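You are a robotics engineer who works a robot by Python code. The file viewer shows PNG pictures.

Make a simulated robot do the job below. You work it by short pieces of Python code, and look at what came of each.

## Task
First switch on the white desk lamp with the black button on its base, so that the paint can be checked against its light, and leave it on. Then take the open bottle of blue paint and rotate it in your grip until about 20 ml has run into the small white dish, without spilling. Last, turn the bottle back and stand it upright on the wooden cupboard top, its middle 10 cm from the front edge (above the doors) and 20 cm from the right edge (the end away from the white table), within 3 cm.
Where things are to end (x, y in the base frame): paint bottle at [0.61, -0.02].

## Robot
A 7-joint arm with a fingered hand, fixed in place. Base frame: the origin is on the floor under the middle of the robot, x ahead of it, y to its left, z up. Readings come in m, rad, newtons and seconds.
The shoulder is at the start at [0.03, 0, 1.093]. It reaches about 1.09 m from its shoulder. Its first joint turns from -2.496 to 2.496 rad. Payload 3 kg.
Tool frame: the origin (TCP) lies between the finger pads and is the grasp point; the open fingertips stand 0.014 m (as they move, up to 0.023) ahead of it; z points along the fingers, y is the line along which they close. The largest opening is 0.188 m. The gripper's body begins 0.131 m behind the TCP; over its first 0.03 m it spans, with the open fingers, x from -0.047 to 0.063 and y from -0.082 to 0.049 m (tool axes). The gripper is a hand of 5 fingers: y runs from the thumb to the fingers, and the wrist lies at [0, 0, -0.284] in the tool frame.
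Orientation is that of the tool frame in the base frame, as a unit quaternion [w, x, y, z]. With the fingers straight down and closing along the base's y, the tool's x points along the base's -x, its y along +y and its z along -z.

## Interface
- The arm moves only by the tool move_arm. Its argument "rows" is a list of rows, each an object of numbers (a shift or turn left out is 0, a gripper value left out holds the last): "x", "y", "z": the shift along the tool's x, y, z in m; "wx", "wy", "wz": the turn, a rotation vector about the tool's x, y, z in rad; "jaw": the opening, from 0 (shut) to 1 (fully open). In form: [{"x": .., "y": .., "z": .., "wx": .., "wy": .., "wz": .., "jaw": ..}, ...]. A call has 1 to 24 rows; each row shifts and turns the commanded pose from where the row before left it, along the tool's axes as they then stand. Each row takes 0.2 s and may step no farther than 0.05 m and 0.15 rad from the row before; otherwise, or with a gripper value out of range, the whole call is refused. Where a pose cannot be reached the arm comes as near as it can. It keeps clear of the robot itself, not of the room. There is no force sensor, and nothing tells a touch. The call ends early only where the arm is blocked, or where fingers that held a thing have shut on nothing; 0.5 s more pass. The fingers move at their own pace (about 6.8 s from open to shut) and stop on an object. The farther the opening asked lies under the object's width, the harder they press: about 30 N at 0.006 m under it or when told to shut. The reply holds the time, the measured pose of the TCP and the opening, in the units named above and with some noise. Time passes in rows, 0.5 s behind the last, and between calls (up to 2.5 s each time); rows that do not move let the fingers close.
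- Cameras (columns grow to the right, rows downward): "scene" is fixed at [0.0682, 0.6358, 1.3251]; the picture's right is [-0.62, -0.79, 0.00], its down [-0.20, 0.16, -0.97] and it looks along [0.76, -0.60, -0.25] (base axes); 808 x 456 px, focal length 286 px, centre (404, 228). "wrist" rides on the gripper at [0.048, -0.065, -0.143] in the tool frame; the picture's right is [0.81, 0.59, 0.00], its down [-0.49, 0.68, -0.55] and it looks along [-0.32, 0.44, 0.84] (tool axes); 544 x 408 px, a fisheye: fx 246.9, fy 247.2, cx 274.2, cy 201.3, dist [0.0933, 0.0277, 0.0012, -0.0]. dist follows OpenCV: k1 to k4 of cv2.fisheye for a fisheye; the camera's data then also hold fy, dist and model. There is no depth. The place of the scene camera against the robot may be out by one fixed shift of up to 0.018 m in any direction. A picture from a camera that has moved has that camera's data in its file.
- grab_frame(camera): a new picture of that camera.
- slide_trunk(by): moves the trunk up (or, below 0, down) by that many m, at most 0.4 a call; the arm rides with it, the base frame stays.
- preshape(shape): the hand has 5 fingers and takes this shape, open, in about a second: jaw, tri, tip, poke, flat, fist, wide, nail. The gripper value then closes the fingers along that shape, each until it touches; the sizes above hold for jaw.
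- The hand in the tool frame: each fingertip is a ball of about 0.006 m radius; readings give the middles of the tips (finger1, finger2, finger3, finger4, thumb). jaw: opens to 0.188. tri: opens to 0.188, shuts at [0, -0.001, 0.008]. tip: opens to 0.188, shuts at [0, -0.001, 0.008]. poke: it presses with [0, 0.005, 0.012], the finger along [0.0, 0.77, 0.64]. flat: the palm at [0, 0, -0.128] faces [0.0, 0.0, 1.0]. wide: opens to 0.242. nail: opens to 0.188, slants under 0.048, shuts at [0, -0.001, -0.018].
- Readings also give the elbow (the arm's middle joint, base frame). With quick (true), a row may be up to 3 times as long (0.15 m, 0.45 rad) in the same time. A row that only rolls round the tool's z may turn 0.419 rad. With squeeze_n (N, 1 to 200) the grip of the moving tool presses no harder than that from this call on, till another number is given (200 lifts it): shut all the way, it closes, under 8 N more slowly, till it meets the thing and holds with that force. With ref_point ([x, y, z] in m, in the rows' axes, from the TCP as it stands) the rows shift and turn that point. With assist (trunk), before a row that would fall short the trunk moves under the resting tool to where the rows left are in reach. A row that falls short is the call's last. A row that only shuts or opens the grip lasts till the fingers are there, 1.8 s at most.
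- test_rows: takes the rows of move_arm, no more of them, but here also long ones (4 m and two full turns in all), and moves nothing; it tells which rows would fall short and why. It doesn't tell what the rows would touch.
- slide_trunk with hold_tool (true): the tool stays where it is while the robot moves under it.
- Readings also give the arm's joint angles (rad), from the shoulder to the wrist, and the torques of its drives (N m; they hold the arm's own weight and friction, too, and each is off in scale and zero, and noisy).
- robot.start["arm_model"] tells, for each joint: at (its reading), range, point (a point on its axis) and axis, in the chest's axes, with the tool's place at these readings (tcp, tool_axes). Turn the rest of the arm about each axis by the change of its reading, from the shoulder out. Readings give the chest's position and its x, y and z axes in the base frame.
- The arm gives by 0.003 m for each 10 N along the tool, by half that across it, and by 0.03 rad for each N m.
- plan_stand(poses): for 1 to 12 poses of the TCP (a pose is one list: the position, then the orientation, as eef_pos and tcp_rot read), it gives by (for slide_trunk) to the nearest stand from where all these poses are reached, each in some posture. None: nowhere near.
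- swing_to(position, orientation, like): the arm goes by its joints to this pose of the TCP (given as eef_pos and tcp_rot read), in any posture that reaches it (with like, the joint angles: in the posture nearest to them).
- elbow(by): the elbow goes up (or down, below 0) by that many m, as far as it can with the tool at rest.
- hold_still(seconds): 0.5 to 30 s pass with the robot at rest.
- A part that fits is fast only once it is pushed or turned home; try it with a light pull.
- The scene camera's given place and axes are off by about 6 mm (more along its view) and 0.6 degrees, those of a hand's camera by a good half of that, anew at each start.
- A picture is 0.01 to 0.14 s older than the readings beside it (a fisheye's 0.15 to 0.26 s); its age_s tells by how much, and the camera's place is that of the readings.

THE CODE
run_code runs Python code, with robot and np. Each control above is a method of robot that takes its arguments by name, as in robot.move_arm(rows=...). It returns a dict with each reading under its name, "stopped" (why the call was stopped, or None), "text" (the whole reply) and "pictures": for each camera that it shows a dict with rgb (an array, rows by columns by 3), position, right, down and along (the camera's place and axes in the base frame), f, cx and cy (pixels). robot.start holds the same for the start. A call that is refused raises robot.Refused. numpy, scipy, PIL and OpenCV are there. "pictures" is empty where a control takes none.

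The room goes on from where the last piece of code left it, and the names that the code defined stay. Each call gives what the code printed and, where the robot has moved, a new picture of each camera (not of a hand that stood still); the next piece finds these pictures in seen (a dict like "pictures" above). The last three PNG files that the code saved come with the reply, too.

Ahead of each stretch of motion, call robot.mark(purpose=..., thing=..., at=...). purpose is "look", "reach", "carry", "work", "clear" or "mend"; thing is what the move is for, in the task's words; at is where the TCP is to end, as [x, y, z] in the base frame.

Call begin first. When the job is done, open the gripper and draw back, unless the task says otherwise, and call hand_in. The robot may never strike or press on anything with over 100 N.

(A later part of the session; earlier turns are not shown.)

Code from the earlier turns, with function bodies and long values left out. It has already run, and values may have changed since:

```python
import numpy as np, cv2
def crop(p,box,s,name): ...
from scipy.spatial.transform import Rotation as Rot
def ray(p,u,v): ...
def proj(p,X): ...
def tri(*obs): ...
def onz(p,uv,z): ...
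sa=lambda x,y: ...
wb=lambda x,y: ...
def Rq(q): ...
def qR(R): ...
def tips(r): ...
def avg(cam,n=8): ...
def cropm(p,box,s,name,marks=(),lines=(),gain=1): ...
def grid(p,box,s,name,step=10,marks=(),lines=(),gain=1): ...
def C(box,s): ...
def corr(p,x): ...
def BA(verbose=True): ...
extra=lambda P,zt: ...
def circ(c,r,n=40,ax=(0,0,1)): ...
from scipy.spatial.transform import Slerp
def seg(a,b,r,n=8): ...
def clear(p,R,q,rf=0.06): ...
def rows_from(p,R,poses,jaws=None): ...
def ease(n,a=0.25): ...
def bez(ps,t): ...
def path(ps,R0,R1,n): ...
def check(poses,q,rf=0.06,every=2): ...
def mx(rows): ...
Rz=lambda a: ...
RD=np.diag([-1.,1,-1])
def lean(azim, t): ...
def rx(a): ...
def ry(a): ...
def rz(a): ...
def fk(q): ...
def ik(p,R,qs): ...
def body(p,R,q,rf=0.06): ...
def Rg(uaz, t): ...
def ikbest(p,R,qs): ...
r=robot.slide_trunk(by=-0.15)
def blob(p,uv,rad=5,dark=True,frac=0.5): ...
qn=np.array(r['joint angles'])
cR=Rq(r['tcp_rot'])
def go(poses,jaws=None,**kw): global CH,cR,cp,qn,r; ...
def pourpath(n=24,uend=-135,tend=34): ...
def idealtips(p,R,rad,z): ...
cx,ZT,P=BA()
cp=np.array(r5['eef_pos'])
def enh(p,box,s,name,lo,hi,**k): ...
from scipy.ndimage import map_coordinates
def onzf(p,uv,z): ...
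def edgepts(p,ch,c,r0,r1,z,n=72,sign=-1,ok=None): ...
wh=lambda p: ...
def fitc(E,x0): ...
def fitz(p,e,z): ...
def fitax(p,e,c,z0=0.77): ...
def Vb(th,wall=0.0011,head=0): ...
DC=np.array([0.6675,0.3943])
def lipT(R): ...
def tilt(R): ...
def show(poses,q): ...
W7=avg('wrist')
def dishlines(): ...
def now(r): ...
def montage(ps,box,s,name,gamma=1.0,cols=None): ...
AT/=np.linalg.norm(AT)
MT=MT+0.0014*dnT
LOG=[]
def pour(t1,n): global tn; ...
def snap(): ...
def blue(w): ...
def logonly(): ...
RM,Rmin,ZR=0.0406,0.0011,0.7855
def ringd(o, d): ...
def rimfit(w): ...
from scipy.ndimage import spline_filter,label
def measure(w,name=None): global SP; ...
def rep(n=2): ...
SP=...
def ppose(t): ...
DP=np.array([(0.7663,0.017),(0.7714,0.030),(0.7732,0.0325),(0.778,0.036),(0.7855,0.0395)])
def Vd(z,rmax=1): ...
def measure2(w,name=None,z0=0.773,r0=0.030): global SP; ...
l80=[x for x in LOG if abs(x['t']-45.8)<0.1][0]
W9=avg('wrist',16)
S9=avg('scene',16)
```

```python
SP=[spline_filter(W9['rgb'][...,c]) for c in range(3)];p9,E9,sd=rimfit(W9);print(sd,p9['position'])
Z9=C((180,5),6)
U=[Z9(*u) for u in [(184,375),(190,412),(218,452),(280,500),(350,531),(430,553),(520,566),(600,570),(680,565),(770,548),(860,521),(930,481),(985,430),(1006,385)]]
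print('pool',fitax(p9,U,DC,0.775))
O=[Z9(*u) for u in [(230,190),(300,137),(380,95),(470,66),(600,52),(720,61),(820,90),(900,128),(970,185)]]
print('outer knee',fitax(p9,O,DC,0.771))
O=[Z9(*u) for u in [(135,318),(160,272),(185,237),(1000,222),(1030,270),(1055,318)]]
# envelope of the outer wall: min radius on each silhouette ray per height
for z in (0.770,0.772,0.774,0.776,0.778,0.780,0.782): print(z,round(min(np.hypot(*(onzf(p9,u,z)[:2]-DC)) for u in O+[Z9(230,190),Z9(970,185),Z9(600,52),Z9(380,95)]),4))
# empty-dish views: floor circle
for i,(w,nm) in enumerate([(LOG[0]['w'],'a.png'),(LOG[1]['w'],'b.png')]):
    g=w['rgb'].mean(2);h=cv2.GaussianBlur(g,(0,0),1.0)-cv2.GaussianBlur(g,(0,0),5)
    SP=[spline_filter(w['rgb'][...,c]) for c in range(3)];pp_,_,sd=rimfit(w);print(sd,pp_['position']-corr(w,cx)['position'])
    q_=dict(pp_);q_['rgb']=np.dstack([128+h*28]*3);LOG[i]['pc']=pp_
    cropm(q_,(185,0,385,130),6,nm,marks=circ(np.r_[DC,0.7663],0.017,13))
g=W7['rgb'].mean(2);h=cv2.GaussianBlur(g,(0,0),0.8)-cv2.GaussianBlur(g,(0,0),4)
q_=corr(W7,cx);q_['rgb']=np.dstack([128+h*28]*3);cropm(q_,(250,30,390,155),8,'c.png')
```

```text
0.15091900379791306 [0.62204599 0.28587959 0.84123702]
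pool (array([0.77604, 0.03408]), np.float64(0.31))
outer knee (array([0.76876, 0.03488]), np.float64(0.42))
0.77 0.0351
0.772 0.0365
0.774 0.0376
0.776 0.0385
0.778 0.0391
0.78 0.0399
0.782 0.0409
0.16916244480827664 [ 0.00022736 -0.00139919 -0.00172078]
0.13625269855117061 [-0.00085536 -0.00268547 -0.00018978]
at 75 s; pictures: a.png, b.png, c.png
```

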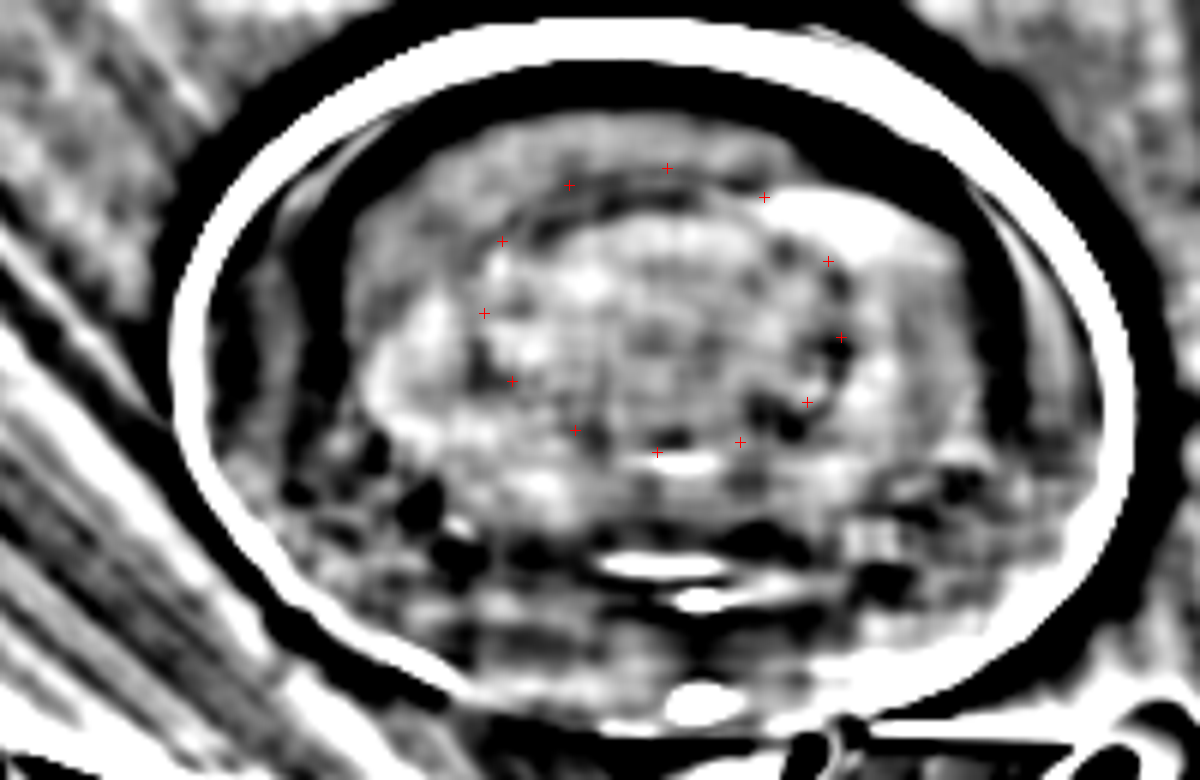

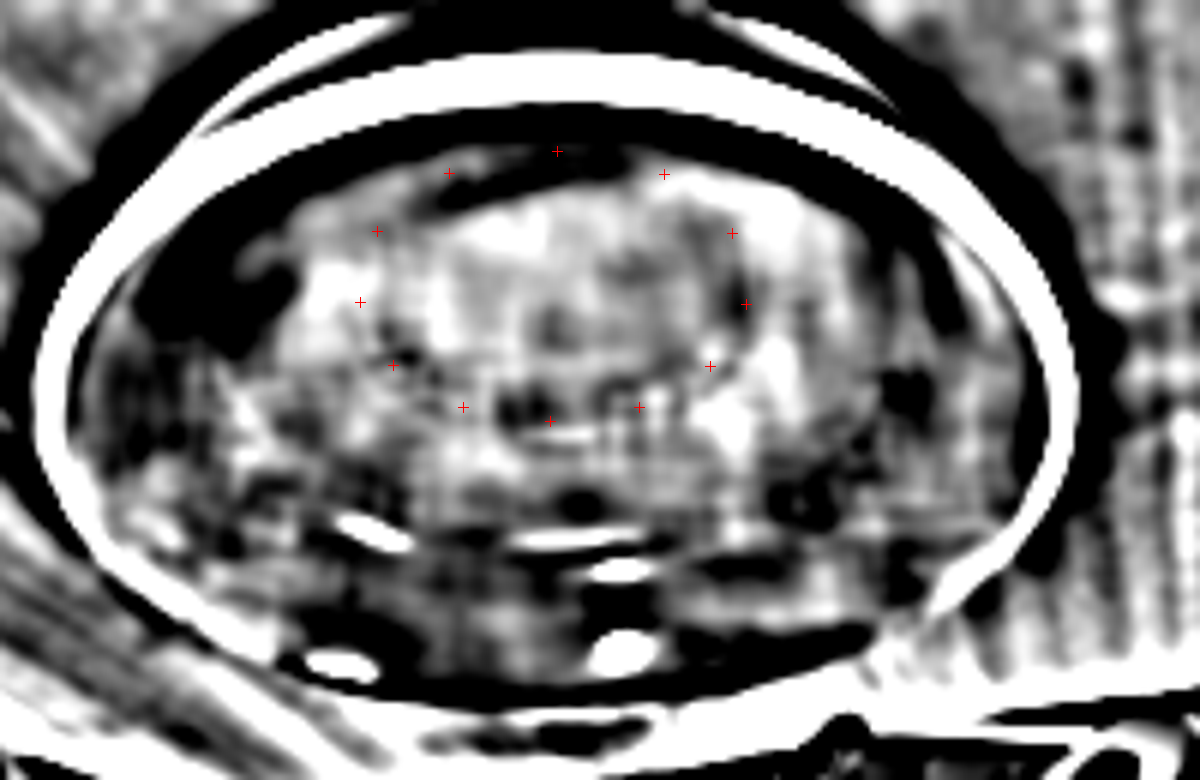

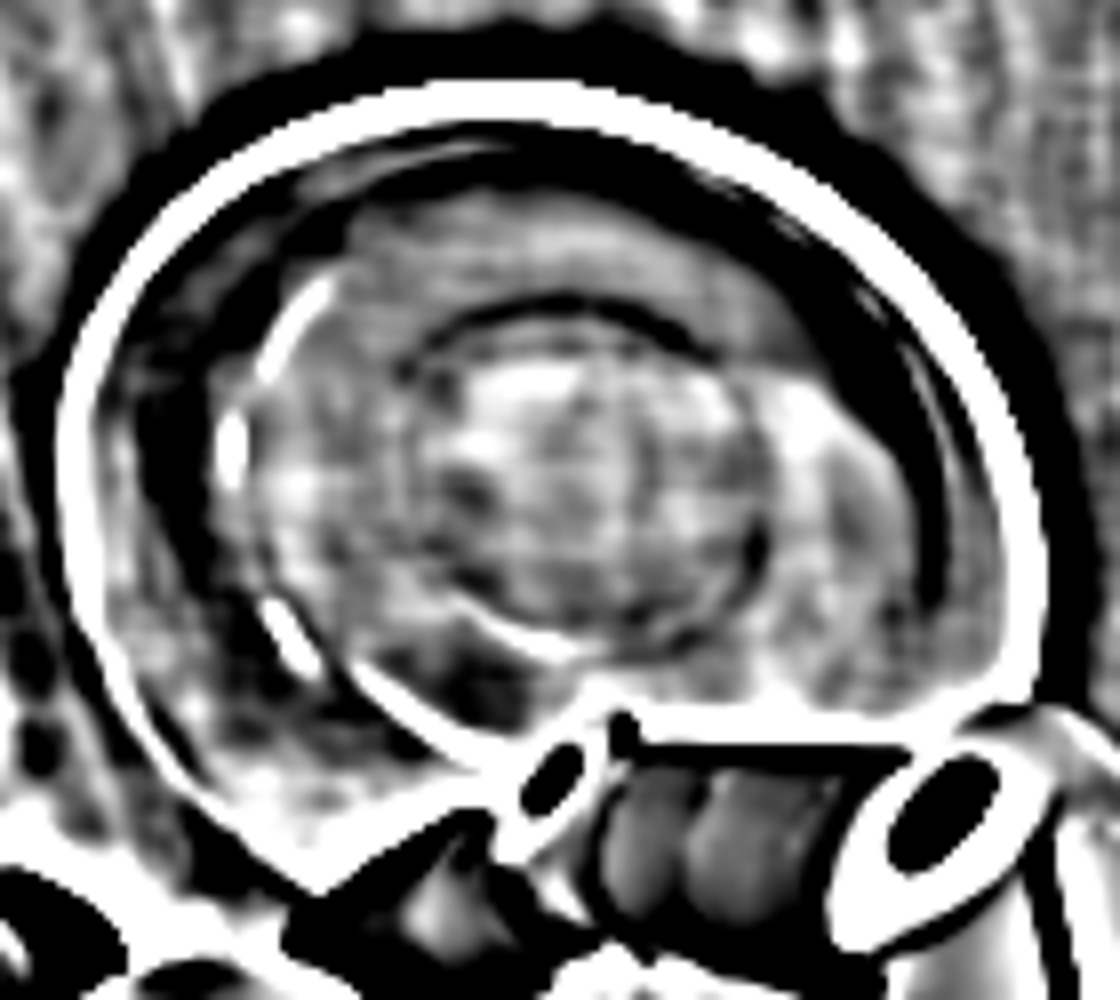

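```python
DP=np.array([(0.7668,0.017),(0.7717,0.030),(0.7735,0.0322),(0.776,0.0341),(0.7855,0.0395)]);print([round(Vd(z),1) for z in (0.7745,0.7752,0.776)])
p_,R_=now(r);Wn=corr(W9,cx)
o,d1=ray(Wn,277.6,182.9);_,d2=ray(Wn,275.2,171.5);a2=R_.T@(d1*0.1168-d2*0.207);a2/=np.linalg.norm(a2);print(AT,a2,np.degrees(np.arccos(AT@a2)))
AT2=(AT+a2)/np.linalg.norm(AT+a2);BT=MT-0.093*AT2
def upright(u):
    R=Rg(u,-23);a=R@AT2;w=np.cross(a,[0,0,1]);return Rot.from_rotvec(w/np.linalg.norm(w)*np.arcsin(np.linalg.norm(w))).as_matrix()@R
Rpl=upright(-35);TG=np.array([0.609,-0.021,0.758]);ppl=TG-Rpl@BT;print(ppl)
def ppose2(t):
    az=np.interp(t,[29,46],[-146,-114]);u=np.interp(t,[29,40],[-100,-114])
    R=lean(az,t)@Rz(u+126)@RD;th=tilt(R)
    z=np.interp(th,[46,63,73,80],[0.862,0.841,0.830,0.8228]);off=np.interp(th,[46,60],[0.006,0.0])
    h=R@AT;h[2]=0;h/=np.linalg.norm(h)
    return np.r_[DC,z]+off*h-lipT(R),R
back=[ppose2(t) for t in (55,51,46.5,42,38,34.5,31.5,29)]
pa,Ra=back[-1];sl=Slerp([0,1],Rot.from_matrix([Ra,Rpl]));ph=ppl+[0,0,0.022]
n=22;v=np.minimum(np.minimum(0.3+np.arange(n)/7,1),(n-np.arange(n)-0.3)/7);ts=np.cumsum(v)/v.sum()
cross=[(bez([pa,pa+[-0.05,-0.03,0.06],[0.57,0.28,0.88],[0.57,0.05,0.88],ph+[-0.008,0.0,0.055],ph],t),sl(min(1,np.sin(min(t/0.62,1)*np.pi/2))).as_matrix()) for t in ts]
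q=qn
for p_,R_ in back+cross+[(ppl,Rpl)]:
    q,e=ik(p_,R_,q);b=p_+R_@BT
    bc=np.array([c for h in np.linspace(0,0.07,8) for c in circ(b+h*(R_@AT),0.017,16,R_@AT)]);rim=np.array(circ(np.r_[DC,0.787],0.042,60))
    print(b.round(3),q.round(2),round(e,3),'tilt',tilt(R_).round(0),'low',bc[:,2].min().round(3),'rim',np.linalg.norm(bc[:,None]-rim[None],axis=2).min().round(3),clear(p_,R_,q)['shade'])
allp=back+cross;print(mx(rows_from(cp,cR,allp)))
print(robot.test_rows(rows=rows_from(cp,cR,allp[:24]))['text'])
print(robot.test_rows(rows=rows_from(cp,cR,allp[1::2]+[(ppl,Rpl)]))['text'])
```

```text
[17.5, 19.9, 22.8]
[ 0.23611906 -0.30811359 -0.92158223] [ 0.23331227 -0.30707227 -0.92264403] 0.18199748375462851
[ 0.60663861 -0.0186287   0.80547452]
[0.706 0.479 0.814] [ 0.18  0.48 -0.36  0.15  1.27  0.2  -2.15] 0.0 tilt 78.0 low 0.797 rim 0.02 0.123
[0.706 0.478 0.811] [ 0.06  0.46 -0.28  0.15  1.13  0.21 -2.03] 0.0 tilt 74.0 low 0.795 rim 0.02 0.13
[0.705 0.476 0.809] [-0.07  0.46 -0.21  0.14  0.92  0.23 -1.86] 0.001 tilt 69.0 low 0.793 rim 0.021 0.14
[0.71  0.471 0.807] [-0.16  0.44 -0.18  0.16  0.73  0.21 -1.71] 0.0 tilt 65.0 low 0.792 rim 0.021 0.173
[0.712 0.466 0.806] [-0.25  0.43 -0.16  0.16  0.48  0.21 -1.54] 0.0 tilt 60.0 low 0.791 rim 0.021 0.204
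[0.711 0.461 0.805] [-0.3   0.43 -0.15  0.14  0.27  0.23 -1.44] 0.0 tilt 56.0 low 0.791 rim 0.019 0.228
[0.709 0.456 0.804] [-0.34  0.44 -0.14  0.11  0.12  0.27 -1.39] 0.0 tilt 51.0 low 0.791 rim 0.017 0.243
[0.707 0.451 0.803] [-0.37  0.45 -0.14  0.08  0.03  0.32 -1.39] 0.0 tilt 48.0 low 0.791 rim 0.014 0.254
[0.701 0.448 0.808] [-0.37  0.45 -0.14  0.07  0.03  0.34 -1.43] 0.0 tilt 46.0 low 0.795 rim 0.013 0.256
[0.692 0.442 0.813] [-0.37  0.45 -0.14  0.06  0.01  0.37 -1.5 ] 0.0 tilt 43.0 low 0.801 rim 0.014 0.26
[0.68  0.431 0.818] [-0.37  0.45 -0.14  0.05 -0.    0.4  -1.59] 0.0 tilt 39.0 low 0.808 rim 0.025 0.264
[0.666 0.414 0.824] [-0.36  0.45 -0.15  0.04 -0.02  0.43 -1.7 ] 0.0 tilt 34.0 low 0.814 rim 0.035 0.265
[0.65  0.39  0.828] [-0.34  0.43 -0.17  0.06 -0.04  0.44 -1.83] 0.0 tilt 28.0 low 0.82 rim 0.035 0.251
[0.634 0.356 0.831] [-0.31  0.4  -0.2   0.09 -0.04  0.44 -1.97] 0.0 tilt 22.0 low 0.825 rim 0.043 0.233
[0.62  0.318 0.833] [-0.27  0.37 -0.22  0.13 -0.04  0.43 -2.1 ] 0.0 tilt 16.0 low 0.828 rim 0.059 0.214
[0.609 0.277 0.834] [-0.25  0.33 -0.24  0.18 -0.02  0.4  -2.23] 0.0 tilt 11.0 low 0.83 rim 0.088 0.191
[0.6   0.234 0.834] [-0.24  0.3  -0.25  0.23 -0.02  0.37 -2.35] 0.0 tilt 7.0 low 0.832 rim 0.125 0.165
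[0.594 0.19  0.833] [-0.23  0.27 -0.24  0.28 -0.02  0.34 -2.46] 0.0 tilt 3.0 low 0.832 rim 0.165 0.136
[0.59  0.149 0.832] [-0.22  0.25 -0.22  0.32 -0.04  0.3  -2.55] 0.0 tilt 1.0 low 0.832 rim 0.204 0.106
[0.589 0.11  0.83 ] [-0.19  0.24 -0.2   0.35 -0.07  0.27 -2.62] 0.0 tilt 0.0 low 0.83 rim 0.24 0.075
[0.59  0.075 0.827] [-0.17  0.23 -0.17  0.37 -0.11  0.25 -2.67] 0.0 tilt 0.0 low 0.827 rim 0.273 0.047
[0.592 0.044 0.824] [-0.13  0.22 -0.15  0.38 -0.15  0.23 -2.71] 0.0 tilt 0.0 low 0.824 rim 0.302 0.028
[0.595 0.019 0.819] [-0.1   0.23 -0.13  0.39 -0.2   0.22 -2.73] 0.0 tilt 0.0 low 0.819 rim 0.325 0.022
[0.599 0.001 0.812] [-0.08  0.23 -0.11  0.39 -0.24  0.21 -2.75] 0.0 tilt 0.0 low 0.812 rim 0.342 0.027
[ 0.602 -0.011  0.805] [-0.07  0.24 -0.09  0.39 -0.27  0.2  -2.75] 0.0 tilt 0.0 low 0.805 rim 0.352 0.036
[ 0.605 -0.017  0.798] [-0.06  0.24 -0.08  0.39 -0.3   0.19 -2.74] 0.0 tilt 0.0 low 0.798 rim 0.357 0.037
[ 0.607 -0.02   0.791] [-0.06  0.25 -0.08  0.39 -0.33  0.19 -2.72] 0.0 tilt 0.0 low 0.791 rim 0.36 0.038
[ 0.608 -0.021  0.785] [-0.07  0.25 -0.07  0.39 -0.35  0.19 -2.71] 0.0 tilt 0.0 low 0.785 rim 0.361 0.038
[ 0.609 -0.021  0.782] [-0.07  0.26 -0.06  0.39 -0.37  0.18 -2.69] 0.0 tilt 0.0 low 0.782 rim 0.361 0.038
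[ 0.609 -0.021  0.78 ] [-0.08  0.26 -0.06  0.39 -0.39  0.18 -2.68] 0.0 tilt 0.0 low 0.78 rim 0.361 0.038
[ 0.609 -0.021  0.758] [-0.07  0.27 -0.07  0.4  -0.41  0.17 -2.64] 0.0 tilt 0.0 low 0.758 rim 0.361 0.043
(np.float64(0.04105901621838591), np.float64(0.17452736645523173))
every row is in reach
fingertips at the last pose, as now bent (base frame): [[0.607, -0.019, 0.86], [0.585, -0.012, 0.851], [0.585, 0.012, 0.845], [0.606, 0.019, 0.851], [0.62, 0.002, 0.859]]
every row is in reach
fingertips at the last pose, as now bent (base frame): [[0.617, -0.04, 0.805], [0.595, -0.033, 0.796], [0.596, -0.01, 0.791], [0.617, -0.002, 0.796], [0.631, -0.019, 0.805]]
at 75 s; pictures: scene, wrist
```

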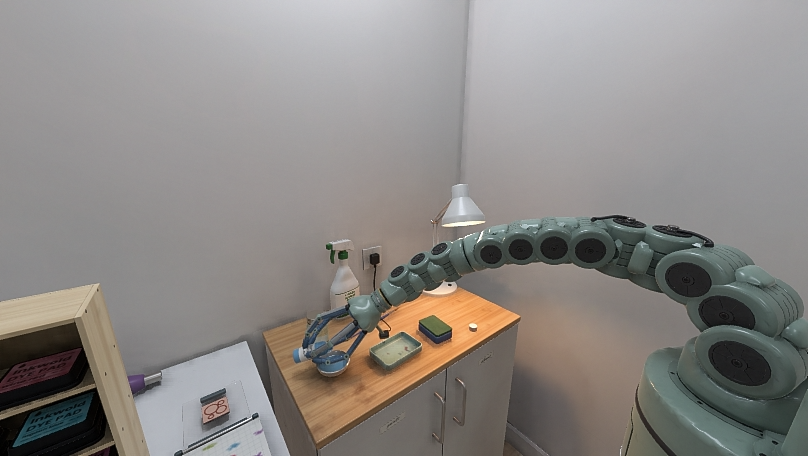

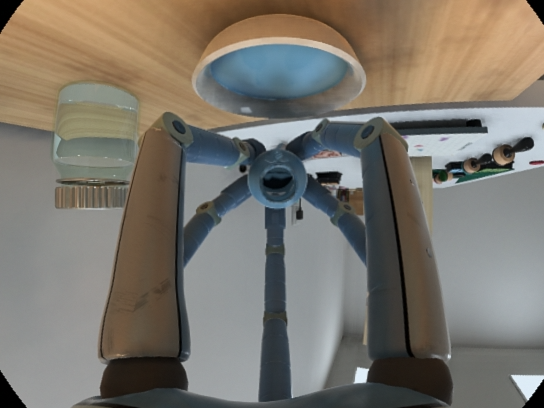

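```python
back=[ppose2(57-28*s) for s in ease(11)]
robot.mark(purpose='work',thing='turn the bottle of blue paint back',at=back[-1][0].tolist())
r10=go(back)
W10=avg('wrist',10);S10=avg('scene',10)
enh(W10,(240,25,400,215),6,'a.png',30,200)
enh(S10,(280,320,380,400),10,'b.png',20,210)
```

```text
time: 77.2
eef_pos: [0.6887, 0.4242, 0.8391]
tcp_rot: [0.233, -0.217, 0.943, 0.092]
grip_width: 0.031
shape: jaw
fingertips: [[0.0209, -0.0069, 0.0071], [0.0116, 0.0157, 0.0074], [-0.0121, 0.0164, 0.007], [-0.0177, -0.0057, 0.0068], [-0.0005, -0.0209, 0.0073]]
joint angles: [-0.374, 0.452, -0.133, 0.08, 0.044, 0.318, -1.396]
joint torques: [1.25, -17.09, 2.69, -3.41, -0.06, -0.46, 0.09]
elbow: [0.3988, 0.2196, 1.1645]
joints allow a turn about the tool's z of: [4.538, -1.571]
trunk travel left (down, up): [-0.051, 0.439]
chest position: [-0.0013, -0.0003, 1.0283]
chest axes: [[1.0, 0.0, 0.0001], [0.0, 1.0, 0.0], [-0.0001, 0.0, 1.0]]
stopped None err [ 0.0016 -0.0006  0.0013] [ 0.0044  0.0024 -0.0001]
at 77 s; pictures: scene, wrist, a.png, b.png
```

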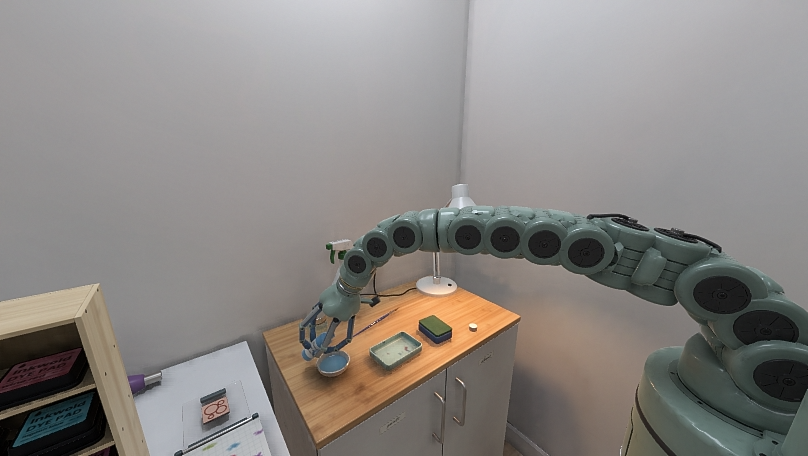

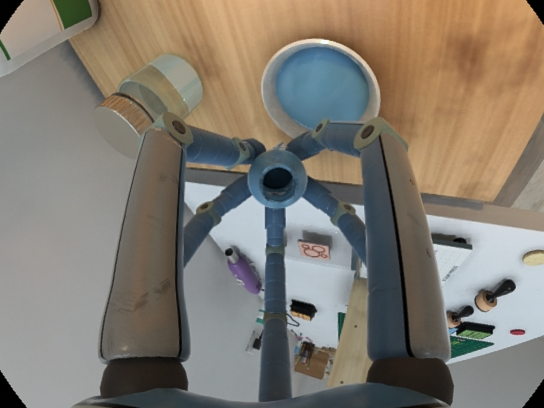

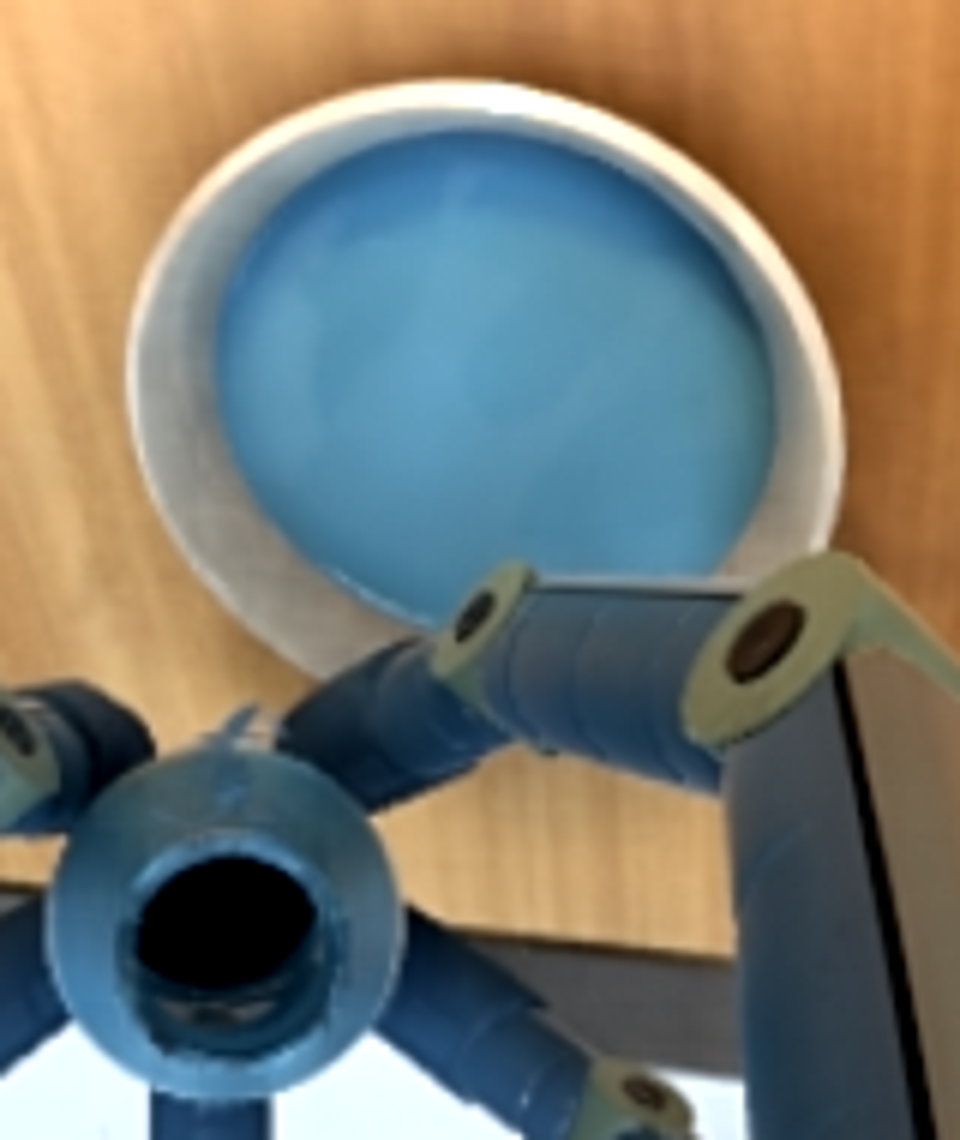

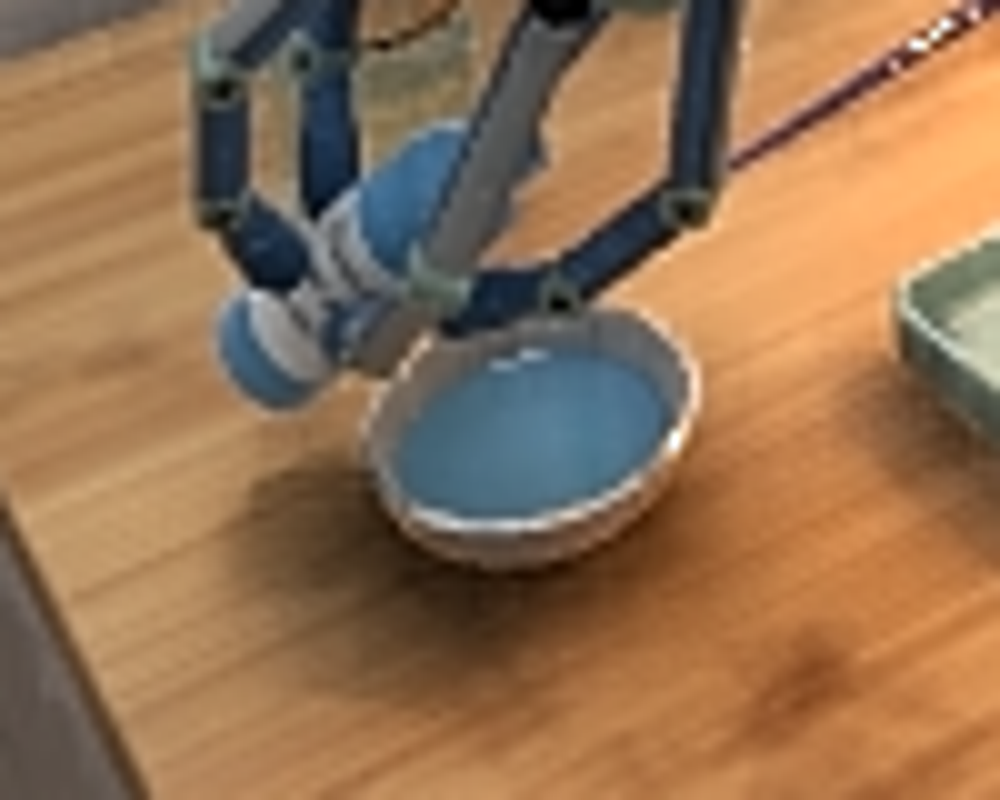

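```python
pc=corr(W10,cx);Z0=C((240,25),6)
e=edgepts(pc,W10['rgb'][...,2],DC,0.038,0.047,ZR,ok=lambda uv:uv[1]<112 or (uv[0]<288 and uv[1]<134))
c10,sd=fitz(pc,e,ZR);print(c10,sd)
b=W10['rgb'][...,2]-W10['rgb'][...,0]
e2=edgepts(pc,b,c10[:2],0.029,0.038,0.776,ok=lambda uv:uv[1]<112 or (uv[0]<306 and uv[1]<130))
print(fitax(pc,e2,c10[:2],0.776))
pa,Ra=cp,cR;sl=Slerp([0,1],Rot.from_matrix([Ra,Rpl]));ph=ppl+[0,0,0.015]
ts=ease(24,0.27)
cross=[(bez([pa,pa+[-0.05,-0.03,0.06],[0.56,0.28,0.87],[0.52,0.06,0.865],ph+[-0.015,0.005,0.035],ph],t),sl(np.sin(min(t/0.8,1)*np.pi/2)).as_matrix()) for t in ts]
q=qn
for p_,R_ in cross+[(ppl,Rpl)]:
    q,e=ik(p_,R_,q);b=p_+R_@BT
    bc=np.array([c for h in np.linspace(0,0.07,8) for c in circ(b+h*(R_@AT),0.017,16,R_@AT)]);rim=np.array(circ(np.r_[DC,0.787],0.042,60))
    sp=np.linalg.norm(bc-np.clip(bc,[0.571,0.044,0],[0.668,0.116,0.791]),axis=1).min();cap=np.linalg.norm(bc-np.clip(bc,[0.548,-0.041,0],[0.572,-0.017,0.774]),axis=1).min()
    print(b.round(3),q.round(2),round(e,3),'tilt',tilt(R_).round(0),'rim',np.linalg.norm(bc[:,None]-rim[None],axis=2).min().round(3),'sp',sp.round(3),'cap',cap.round(3),clear(p_,R_,q)['shade'])
print(mx(rows_from(cp,cR,cross)))
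print(robot.test_rows(rows=rows_from(cp,cR,cross))['text'])
```

```text
[0.66844 0.39406 0.04171] 0.11
(array([0.77411, 0.03503]), np.float64(0.88))
[0.705 0.45  0.805] [-0.38  0.45 -0.13  0.08  0.03  0.32 -1.4 ] 0.0 tilt 47.0 rim 0.014 sp 0.283 cap 0.43 0.255
[0.7   0.448 0.808] [-0.37  0.45 -0.14  0.08  0.03  0.33 -1.43] 0.0 tilt 46.0 rim 0.013 sp 0.282 cap 0.428 0.257
[0.693 0.442 0.813] [-0.37  0.44 -0.14  0.08  0.03  0.35 -1.48] 0.0 tilt 44.0 rim 0.014 sp 0.278 cap 0.423 0.26
[0.682 0.433 0.818] [-0.36  0.44 -0.15  0.08  0.03  0.36 -1.54] 0.0 tilt 41.0 rim 0.023 sp 0.273 cap 0.415 0.264
[0.669 0.419 0.823] [-0.35  0.42 -0.16  0.09  0.03  0.38 -1.62] 0.0 tilt 38.0 rim 0.033 sp 0.263 cap 0.403 0.265
[0.652 0.398 0.827] [-0.32  0.4  -0.18  0.11  0.03  0.38 -1.72] 0.0 tilt 33.0 rim 0.034 sp 0.247 cap 0.384 0.25
[0.634 0.369 0.829] [-0.3   0.37 -0.2   0.14  0.04  0.38 -1.84] 0.0 tilt 29.0 rim 0.035 sp 0.226 cap 0.36 0.231
[0.618 0.336 0.829] [-0.28  0.34 -0.21  0.18  0.06  0.37 -1.96] 0.0 tilt 24.0 rim 0.051 sp 0.201 cap 0.332 0.211
[0.603 0.3   0.828] [-0.28  0.31 -0.22  0.22  0.07  0.35 -2.08] 0.0 tilt 20.0 rim 0.073 sp 0.169 cap 0.301 0.19
[0.59  0.262 0.826] [-0.27  0.29 -0.22  0.26  0.07  0.33 -2.2 ] 0.0 tilt 15.0 rim 0.105 sp 0.133 cap 0.266 0.167
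[0.58  0.222 0.823] [-0.27  0.26 -0.21  0.3   0.05  0.3  -2.31] 0.0 tilt 12.0 rim 0.14 sp 0.094 cap 0.227 0.144
[0.573 0.183 0.821] [-0.26  0.25 -0.2   0.34  0.02  0.28 -2.41] 0.0 tilt 8.0 rim 0.177 sp 0.057 cap 0.188 0.121
[0.569 0.144 0.818] [-0.25  0.23 -0.19  0.37 -0.02  0.25 -2.49] 0.0 tilt 6.0 rim 0.212 sp 0.028 cap 0.15 0.098
[0.568 0.108 0.814] [-0.23  0.22 -0.18  0.39 -0.07  0.23 -2.56] 0.0 tilt 3.0 rim 0.246 sp 0.022 cap 0.115 0.077
[0.57  0.075 0.81 ] [-0.19  0.22 -0.16  0.41 -0.12  0.21 -2.61] 0.0 tilt 2.0 rim 0.276 sp 0.019 cap 0.084 0.059
[0.574 0.047 0.806] [-0.16  0.22 -0.15  0.41 -0.17  0.2  -2.65] 0.0 tilt 1.0 rim 0.302 sp 0.015 cap 0.057 0.047
[0.58  0.023 0.801] [-0.13  0.22 -0.13  0.42 -0.22  0.19 -2.68] 0.0 tilt 0.0 rim 0.323 sp 0.011 cap 0.036 0.042
[0.588 0.004 0.796] [-0.1   0.23 -0.11  0.41 -0.26  0.18 -2.69] 0.0 tilt 0.0 rim 0.339 sp 0.023 cap 0.024 0.043
[ 0.595 -0.008  0.79 ] [-0.08  0.24 -0.1   0.41 -0.3   0.18 -2.7 ] 0.0 tilt 0.0 rim 0.35 sp 0.035 cap 0.018 0.049
[ 0.601 -0.015  0.785] [-0.07  0.25 -0.08  0.4  -0.33  0.18 -2.7 ] 0.0 tilt 0.0 rim 0.356 sp 0.042 cap 0.016 0.047
[ 0.605 -0.019  0.78 ] [-0.07  0.25 -0.07  0.4  -0.36  0.18 -2.69] 0.0 tilt 0.0 rim 0.359 sp 0.046 cap 0.017 0.043
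[ 0.607 -0.02   0.777] [-0.07  0.26 -0.07  0.4  -0.38  0.18 -2.68] 0.0 tilt 0.0 rim 0.36 sp 0.047 cap 0.019 0.041
[ 0.609 -0.021  0.774] [-0.08  0.26 -0.06  0.39 -0.4   0.18 -2.67] 0.0 tilt 0.0 rim 0.361 sp 0.048 cap 0.02 0.04
[ 0.609 -0.021  0.773] [-0.08  0.26 -0.05  0.39 -0.42  0.18 -2.66] 0.0 tilt 0.0 rim 0.361 sp 0.048 cap 0.02 0.04
[ 0.609 -0.021  0.758] [-0.08  0.27 -0.06  0.4  -0.43  0.17 -2.63] 0.0 tilt 0.0 rim 0.361 sp 0.048 cap 0.02 0.043
(np.float64(0.037951469627641794), np.float64(0.1345500847701929))
every row is in reach
fingertips at the last pose, as now bent (base frame): [[0.617, -0.04, 0.82], [0.595, -0.033, 0.811], [0.596, -0.009, 0.806], [0.617, -0.002, 0.811], [0.631, -0.019, 0.82]]
at 80 s; pictures: scene, wrist
```

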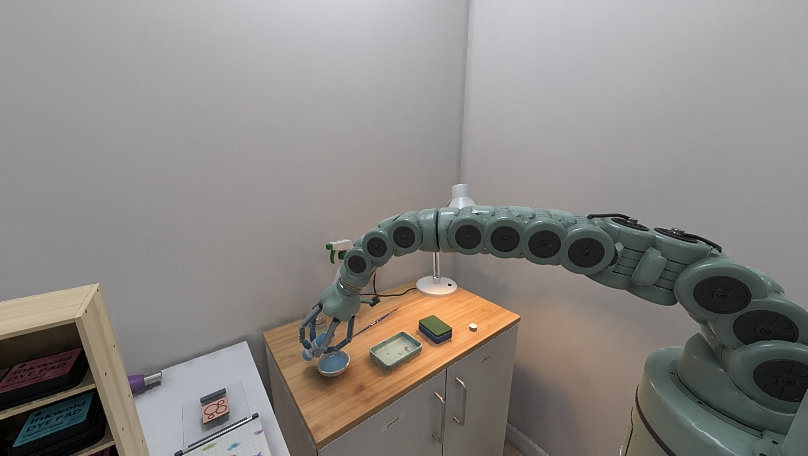

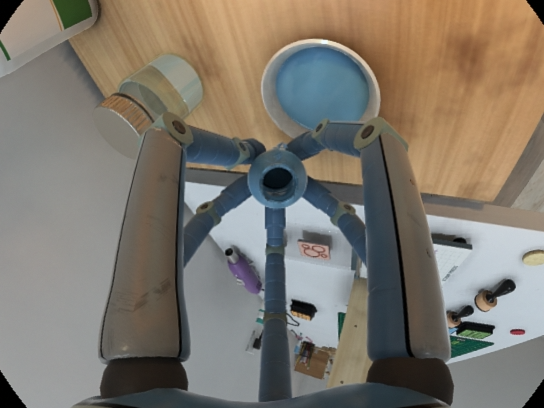

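```python
U=[Z0(*u) for u in [(215,370),(235,260),(300,185),(380,145),(470,130),(560,143),(640,183),(710,245),(762,330),(776,420),(760,500),(720,565),(230,455),(270,520),(330,578),(390,615)]]
m=fitax(pc,U,c10[:2],0.776);print(m,Vd(m[0][0]))
e3=edgepts(pc,np.clip(W10['rgb'][...,2]-W10['rgb'][...,0],0,40),c10[:2],0.030,0.037,0.776,ok=lambda uv:uv[1]<112 or (uv[0]<306 and uv[1]<130))
m2=fitax(pc,e3,c10[:2],0.776);print(m2,Vd(m2[0][0]))
cropm(pc,(250,30,390,150),8,'a.png',lines=[circ(np.r_[c10[:2],ZR],c10[2],90),circ(np.r_[c10[:2],m2[0][0]],m2[0][1],90)],gain=1.3)
```

```text
(array([0.77615, 0.03383]), np.float64(0.2)) 23.362492213341017
(array([0.77516, 0.03445]), np.float64(0.46)) 19.804930182262577
at 80 s; pictures: a.png
```

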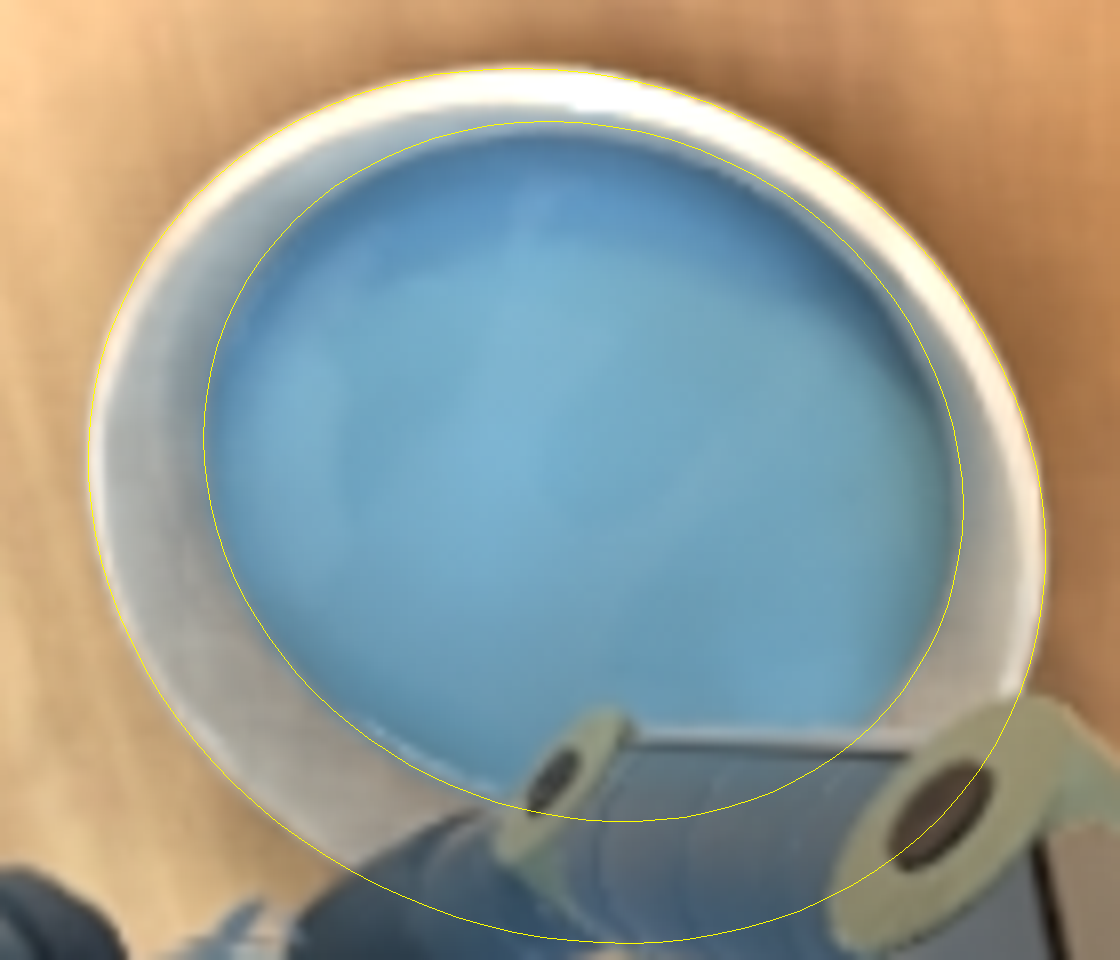

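```python
cross=[(bez([pa,pa+[-0.05,-0.03,0.06],[0.56,0.28,0.87],[0.515,0.06,0.872],ph+[-0.012,0.0,0.042],ph],t),sl(np.sin(min(t/0.8,1)*np.pi/2)).as_matrix()) for t in ts]
t=robot.test_rows(rows=rows_from(cp,cR,cross))['text'];print(t[:40])
if t.startswith('every'):
    robot.mark(purpose='carry',thing='bottle of blue paint to its place on the cupboard top',at=ppl.tolist())
    r11=go(cross)
    W11=avg('wrist');S11=avg('scene');p_,R_=now(r);print('bottom',p_+R_@BT,tilt(R_))
    cropm(corr(S11,cx),(410,240,530,350),9,'a.png',[p_+R_@MT],lines=[circ(TG,0.017),circ(p_+R_@BT,0.017)])
    cropm(corr(W11,cx),(0,0,544,408),2.2,'b.png',[P['cap'],P['FR'],P['btn']],lines=[circ(TG,0.03)])
```

```text
every row is in reach
fingertips at the 
time: 84.9
eef_pos: [0.6078, -0.0196, 0.8196]
tcp_rot: [-0.029, 0.701, -0.685, 0.195]
grip_width: 0.031
shape: jaw
fingertips: [[0.0209, -0.0069, 0.0071], [0.0116, 0.0157, 0.0074], [-0.0121, 0.0164, 0.007], [-0.0177, -0.0057, 0.0068], [-0.0005, -0.0209, 0.0073]]
joint angles: [0.002, 0.262, -0.141, 0.389, -0.195, 0.175, -2.78]
joint torques: [1.21, -14.22, 2.97, -1.5, -0.26, -0.16, 0.1]
elbow: [0.3724, 0.0624, 1.2634]
joints allow a turn about the tool's z of: [6.109, -0.349]
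trunk travel left (down, up): [-0.051, 0.439]
chest position: [-0.0012, -0.0003, 1.0282]
chest axes: [[1.0, 0.0, 0.0], [0.0, 1.0, 0.0], [0.0, 0.0, 1.0]]
stopped None err [ 0.0012 -0.001  -0.0009] [ 0.001  -0.0003  0.004 ]
bottom [ 0.61018651 -0.02191636  0.77212402] 0.13937030191296437
at 85 s; pictures: scene, wrist, a.png, b.png
```

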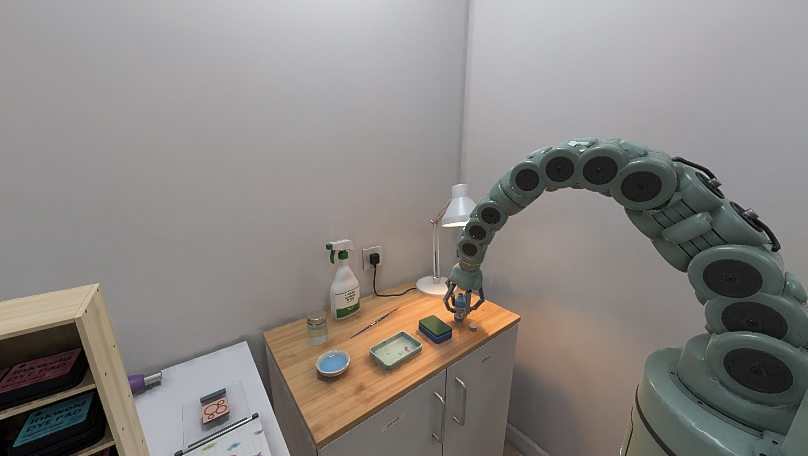

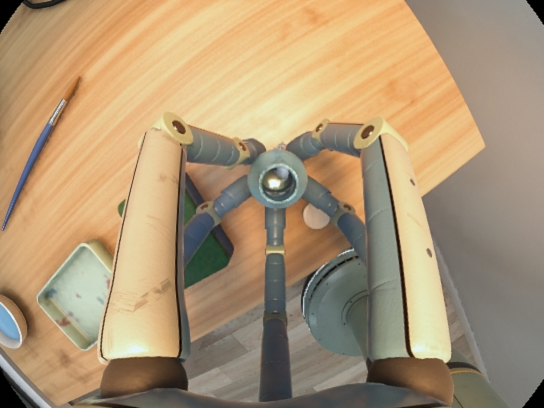

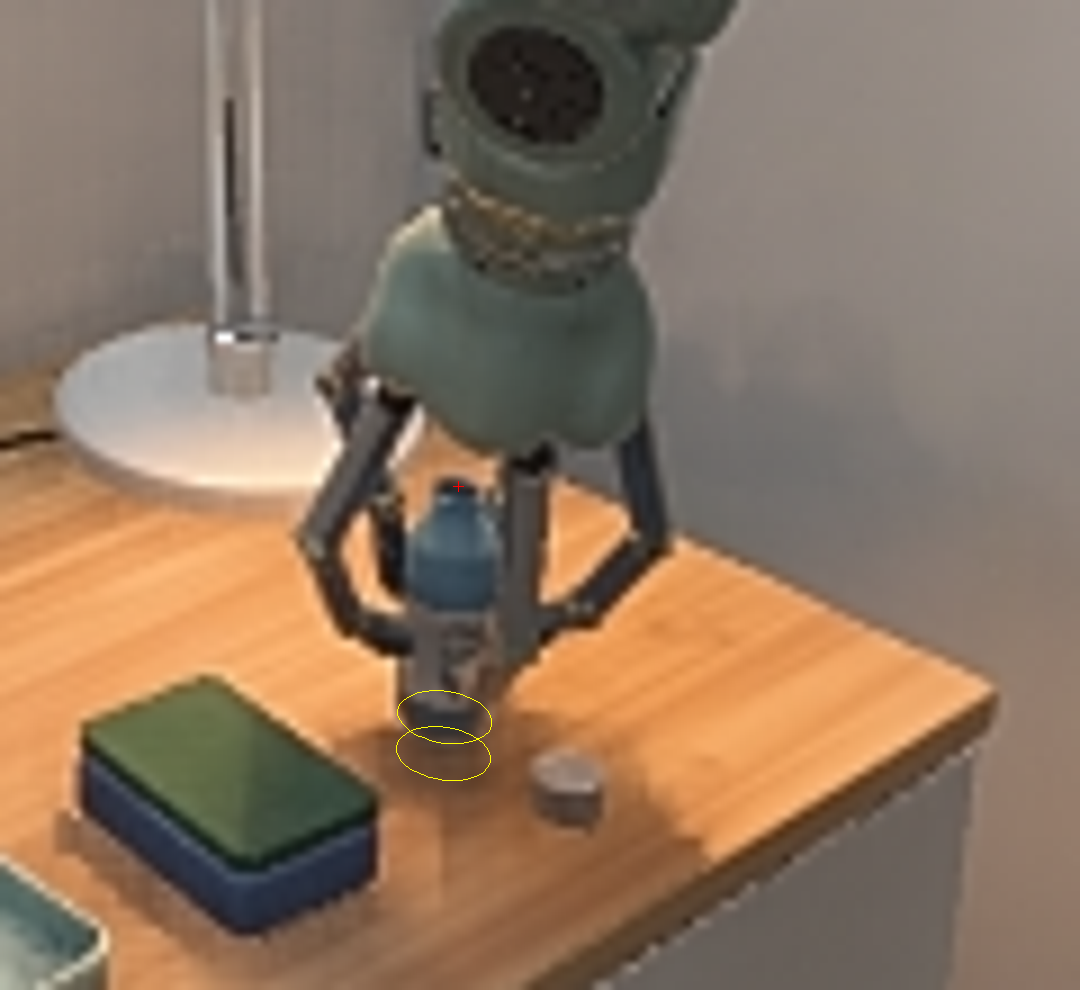

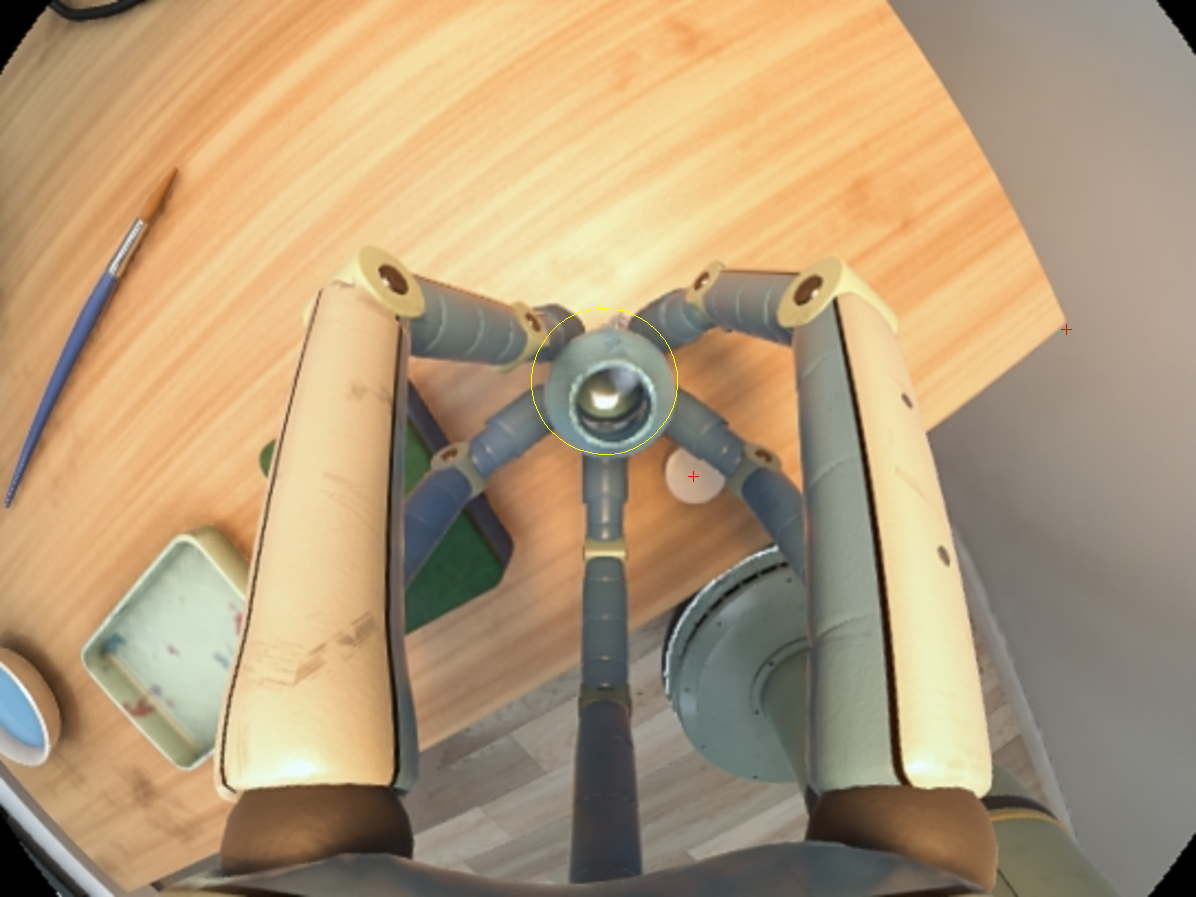

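```python
robot.mark(purpose='carry',thing='bottle of blue paint to its place on the cupboard top',at=ppl.tolist())
r12=go([(ppl+[0,0,d],Rpl) for d in (0.010,0.0055,0.0025,0.0008,-0.0005)])
p_,R_=now(r);print('bottom',p_+R_@BT)
W12=avg('wrist',4);montage([W11,W12],(240,140,340,240),6,'a.png',0.9)
```

```text
time: 86.5
eef_pos: [0.607, -0.018, 0.8069]
tcp_rot: [-0.03, 0.701, -0.685, 0.194]
grip_width: 0.0311
shape: jaw
fingertips: [[0.0209, -0.0069, 0.0071], [0.0116, 0.0157, 0.0074], [-0.0121, 0.0164, 0.007], [-0.0177, -0.0057, 0.0068], [-0.0005, -0.0209, 0.0073]]
joint angles: [0.009, 0.271, -0.15, 0.391, -0.197, 0.162, -2.759]
joint torques: [1.63, -9.94, 3.17, 2.46, -0.12, 0.4, 0.05]
elbow: [0.3727, 0.0591, 1.2571]
joints allow a turn about the tool's z of: [6.109, -0.524]
trunk travel left (down, up): [-0.051, 0.439]
chest position: [-0.0013, -0.0003, 1.0283]
chest axes: [[1.0, 0.0, 0.0001], [0.0, 1.0, 0.0], [-0.0001, 0.0, 1.0]]
stopped None err [0.0004 0.0006 0.0019] [ 0.0037 -0.0003  0.0044]
bottom [ 0.609386   -0.02018359  0.7594177 ]
at 86 s; pictures: scene, wrist, a.png
```

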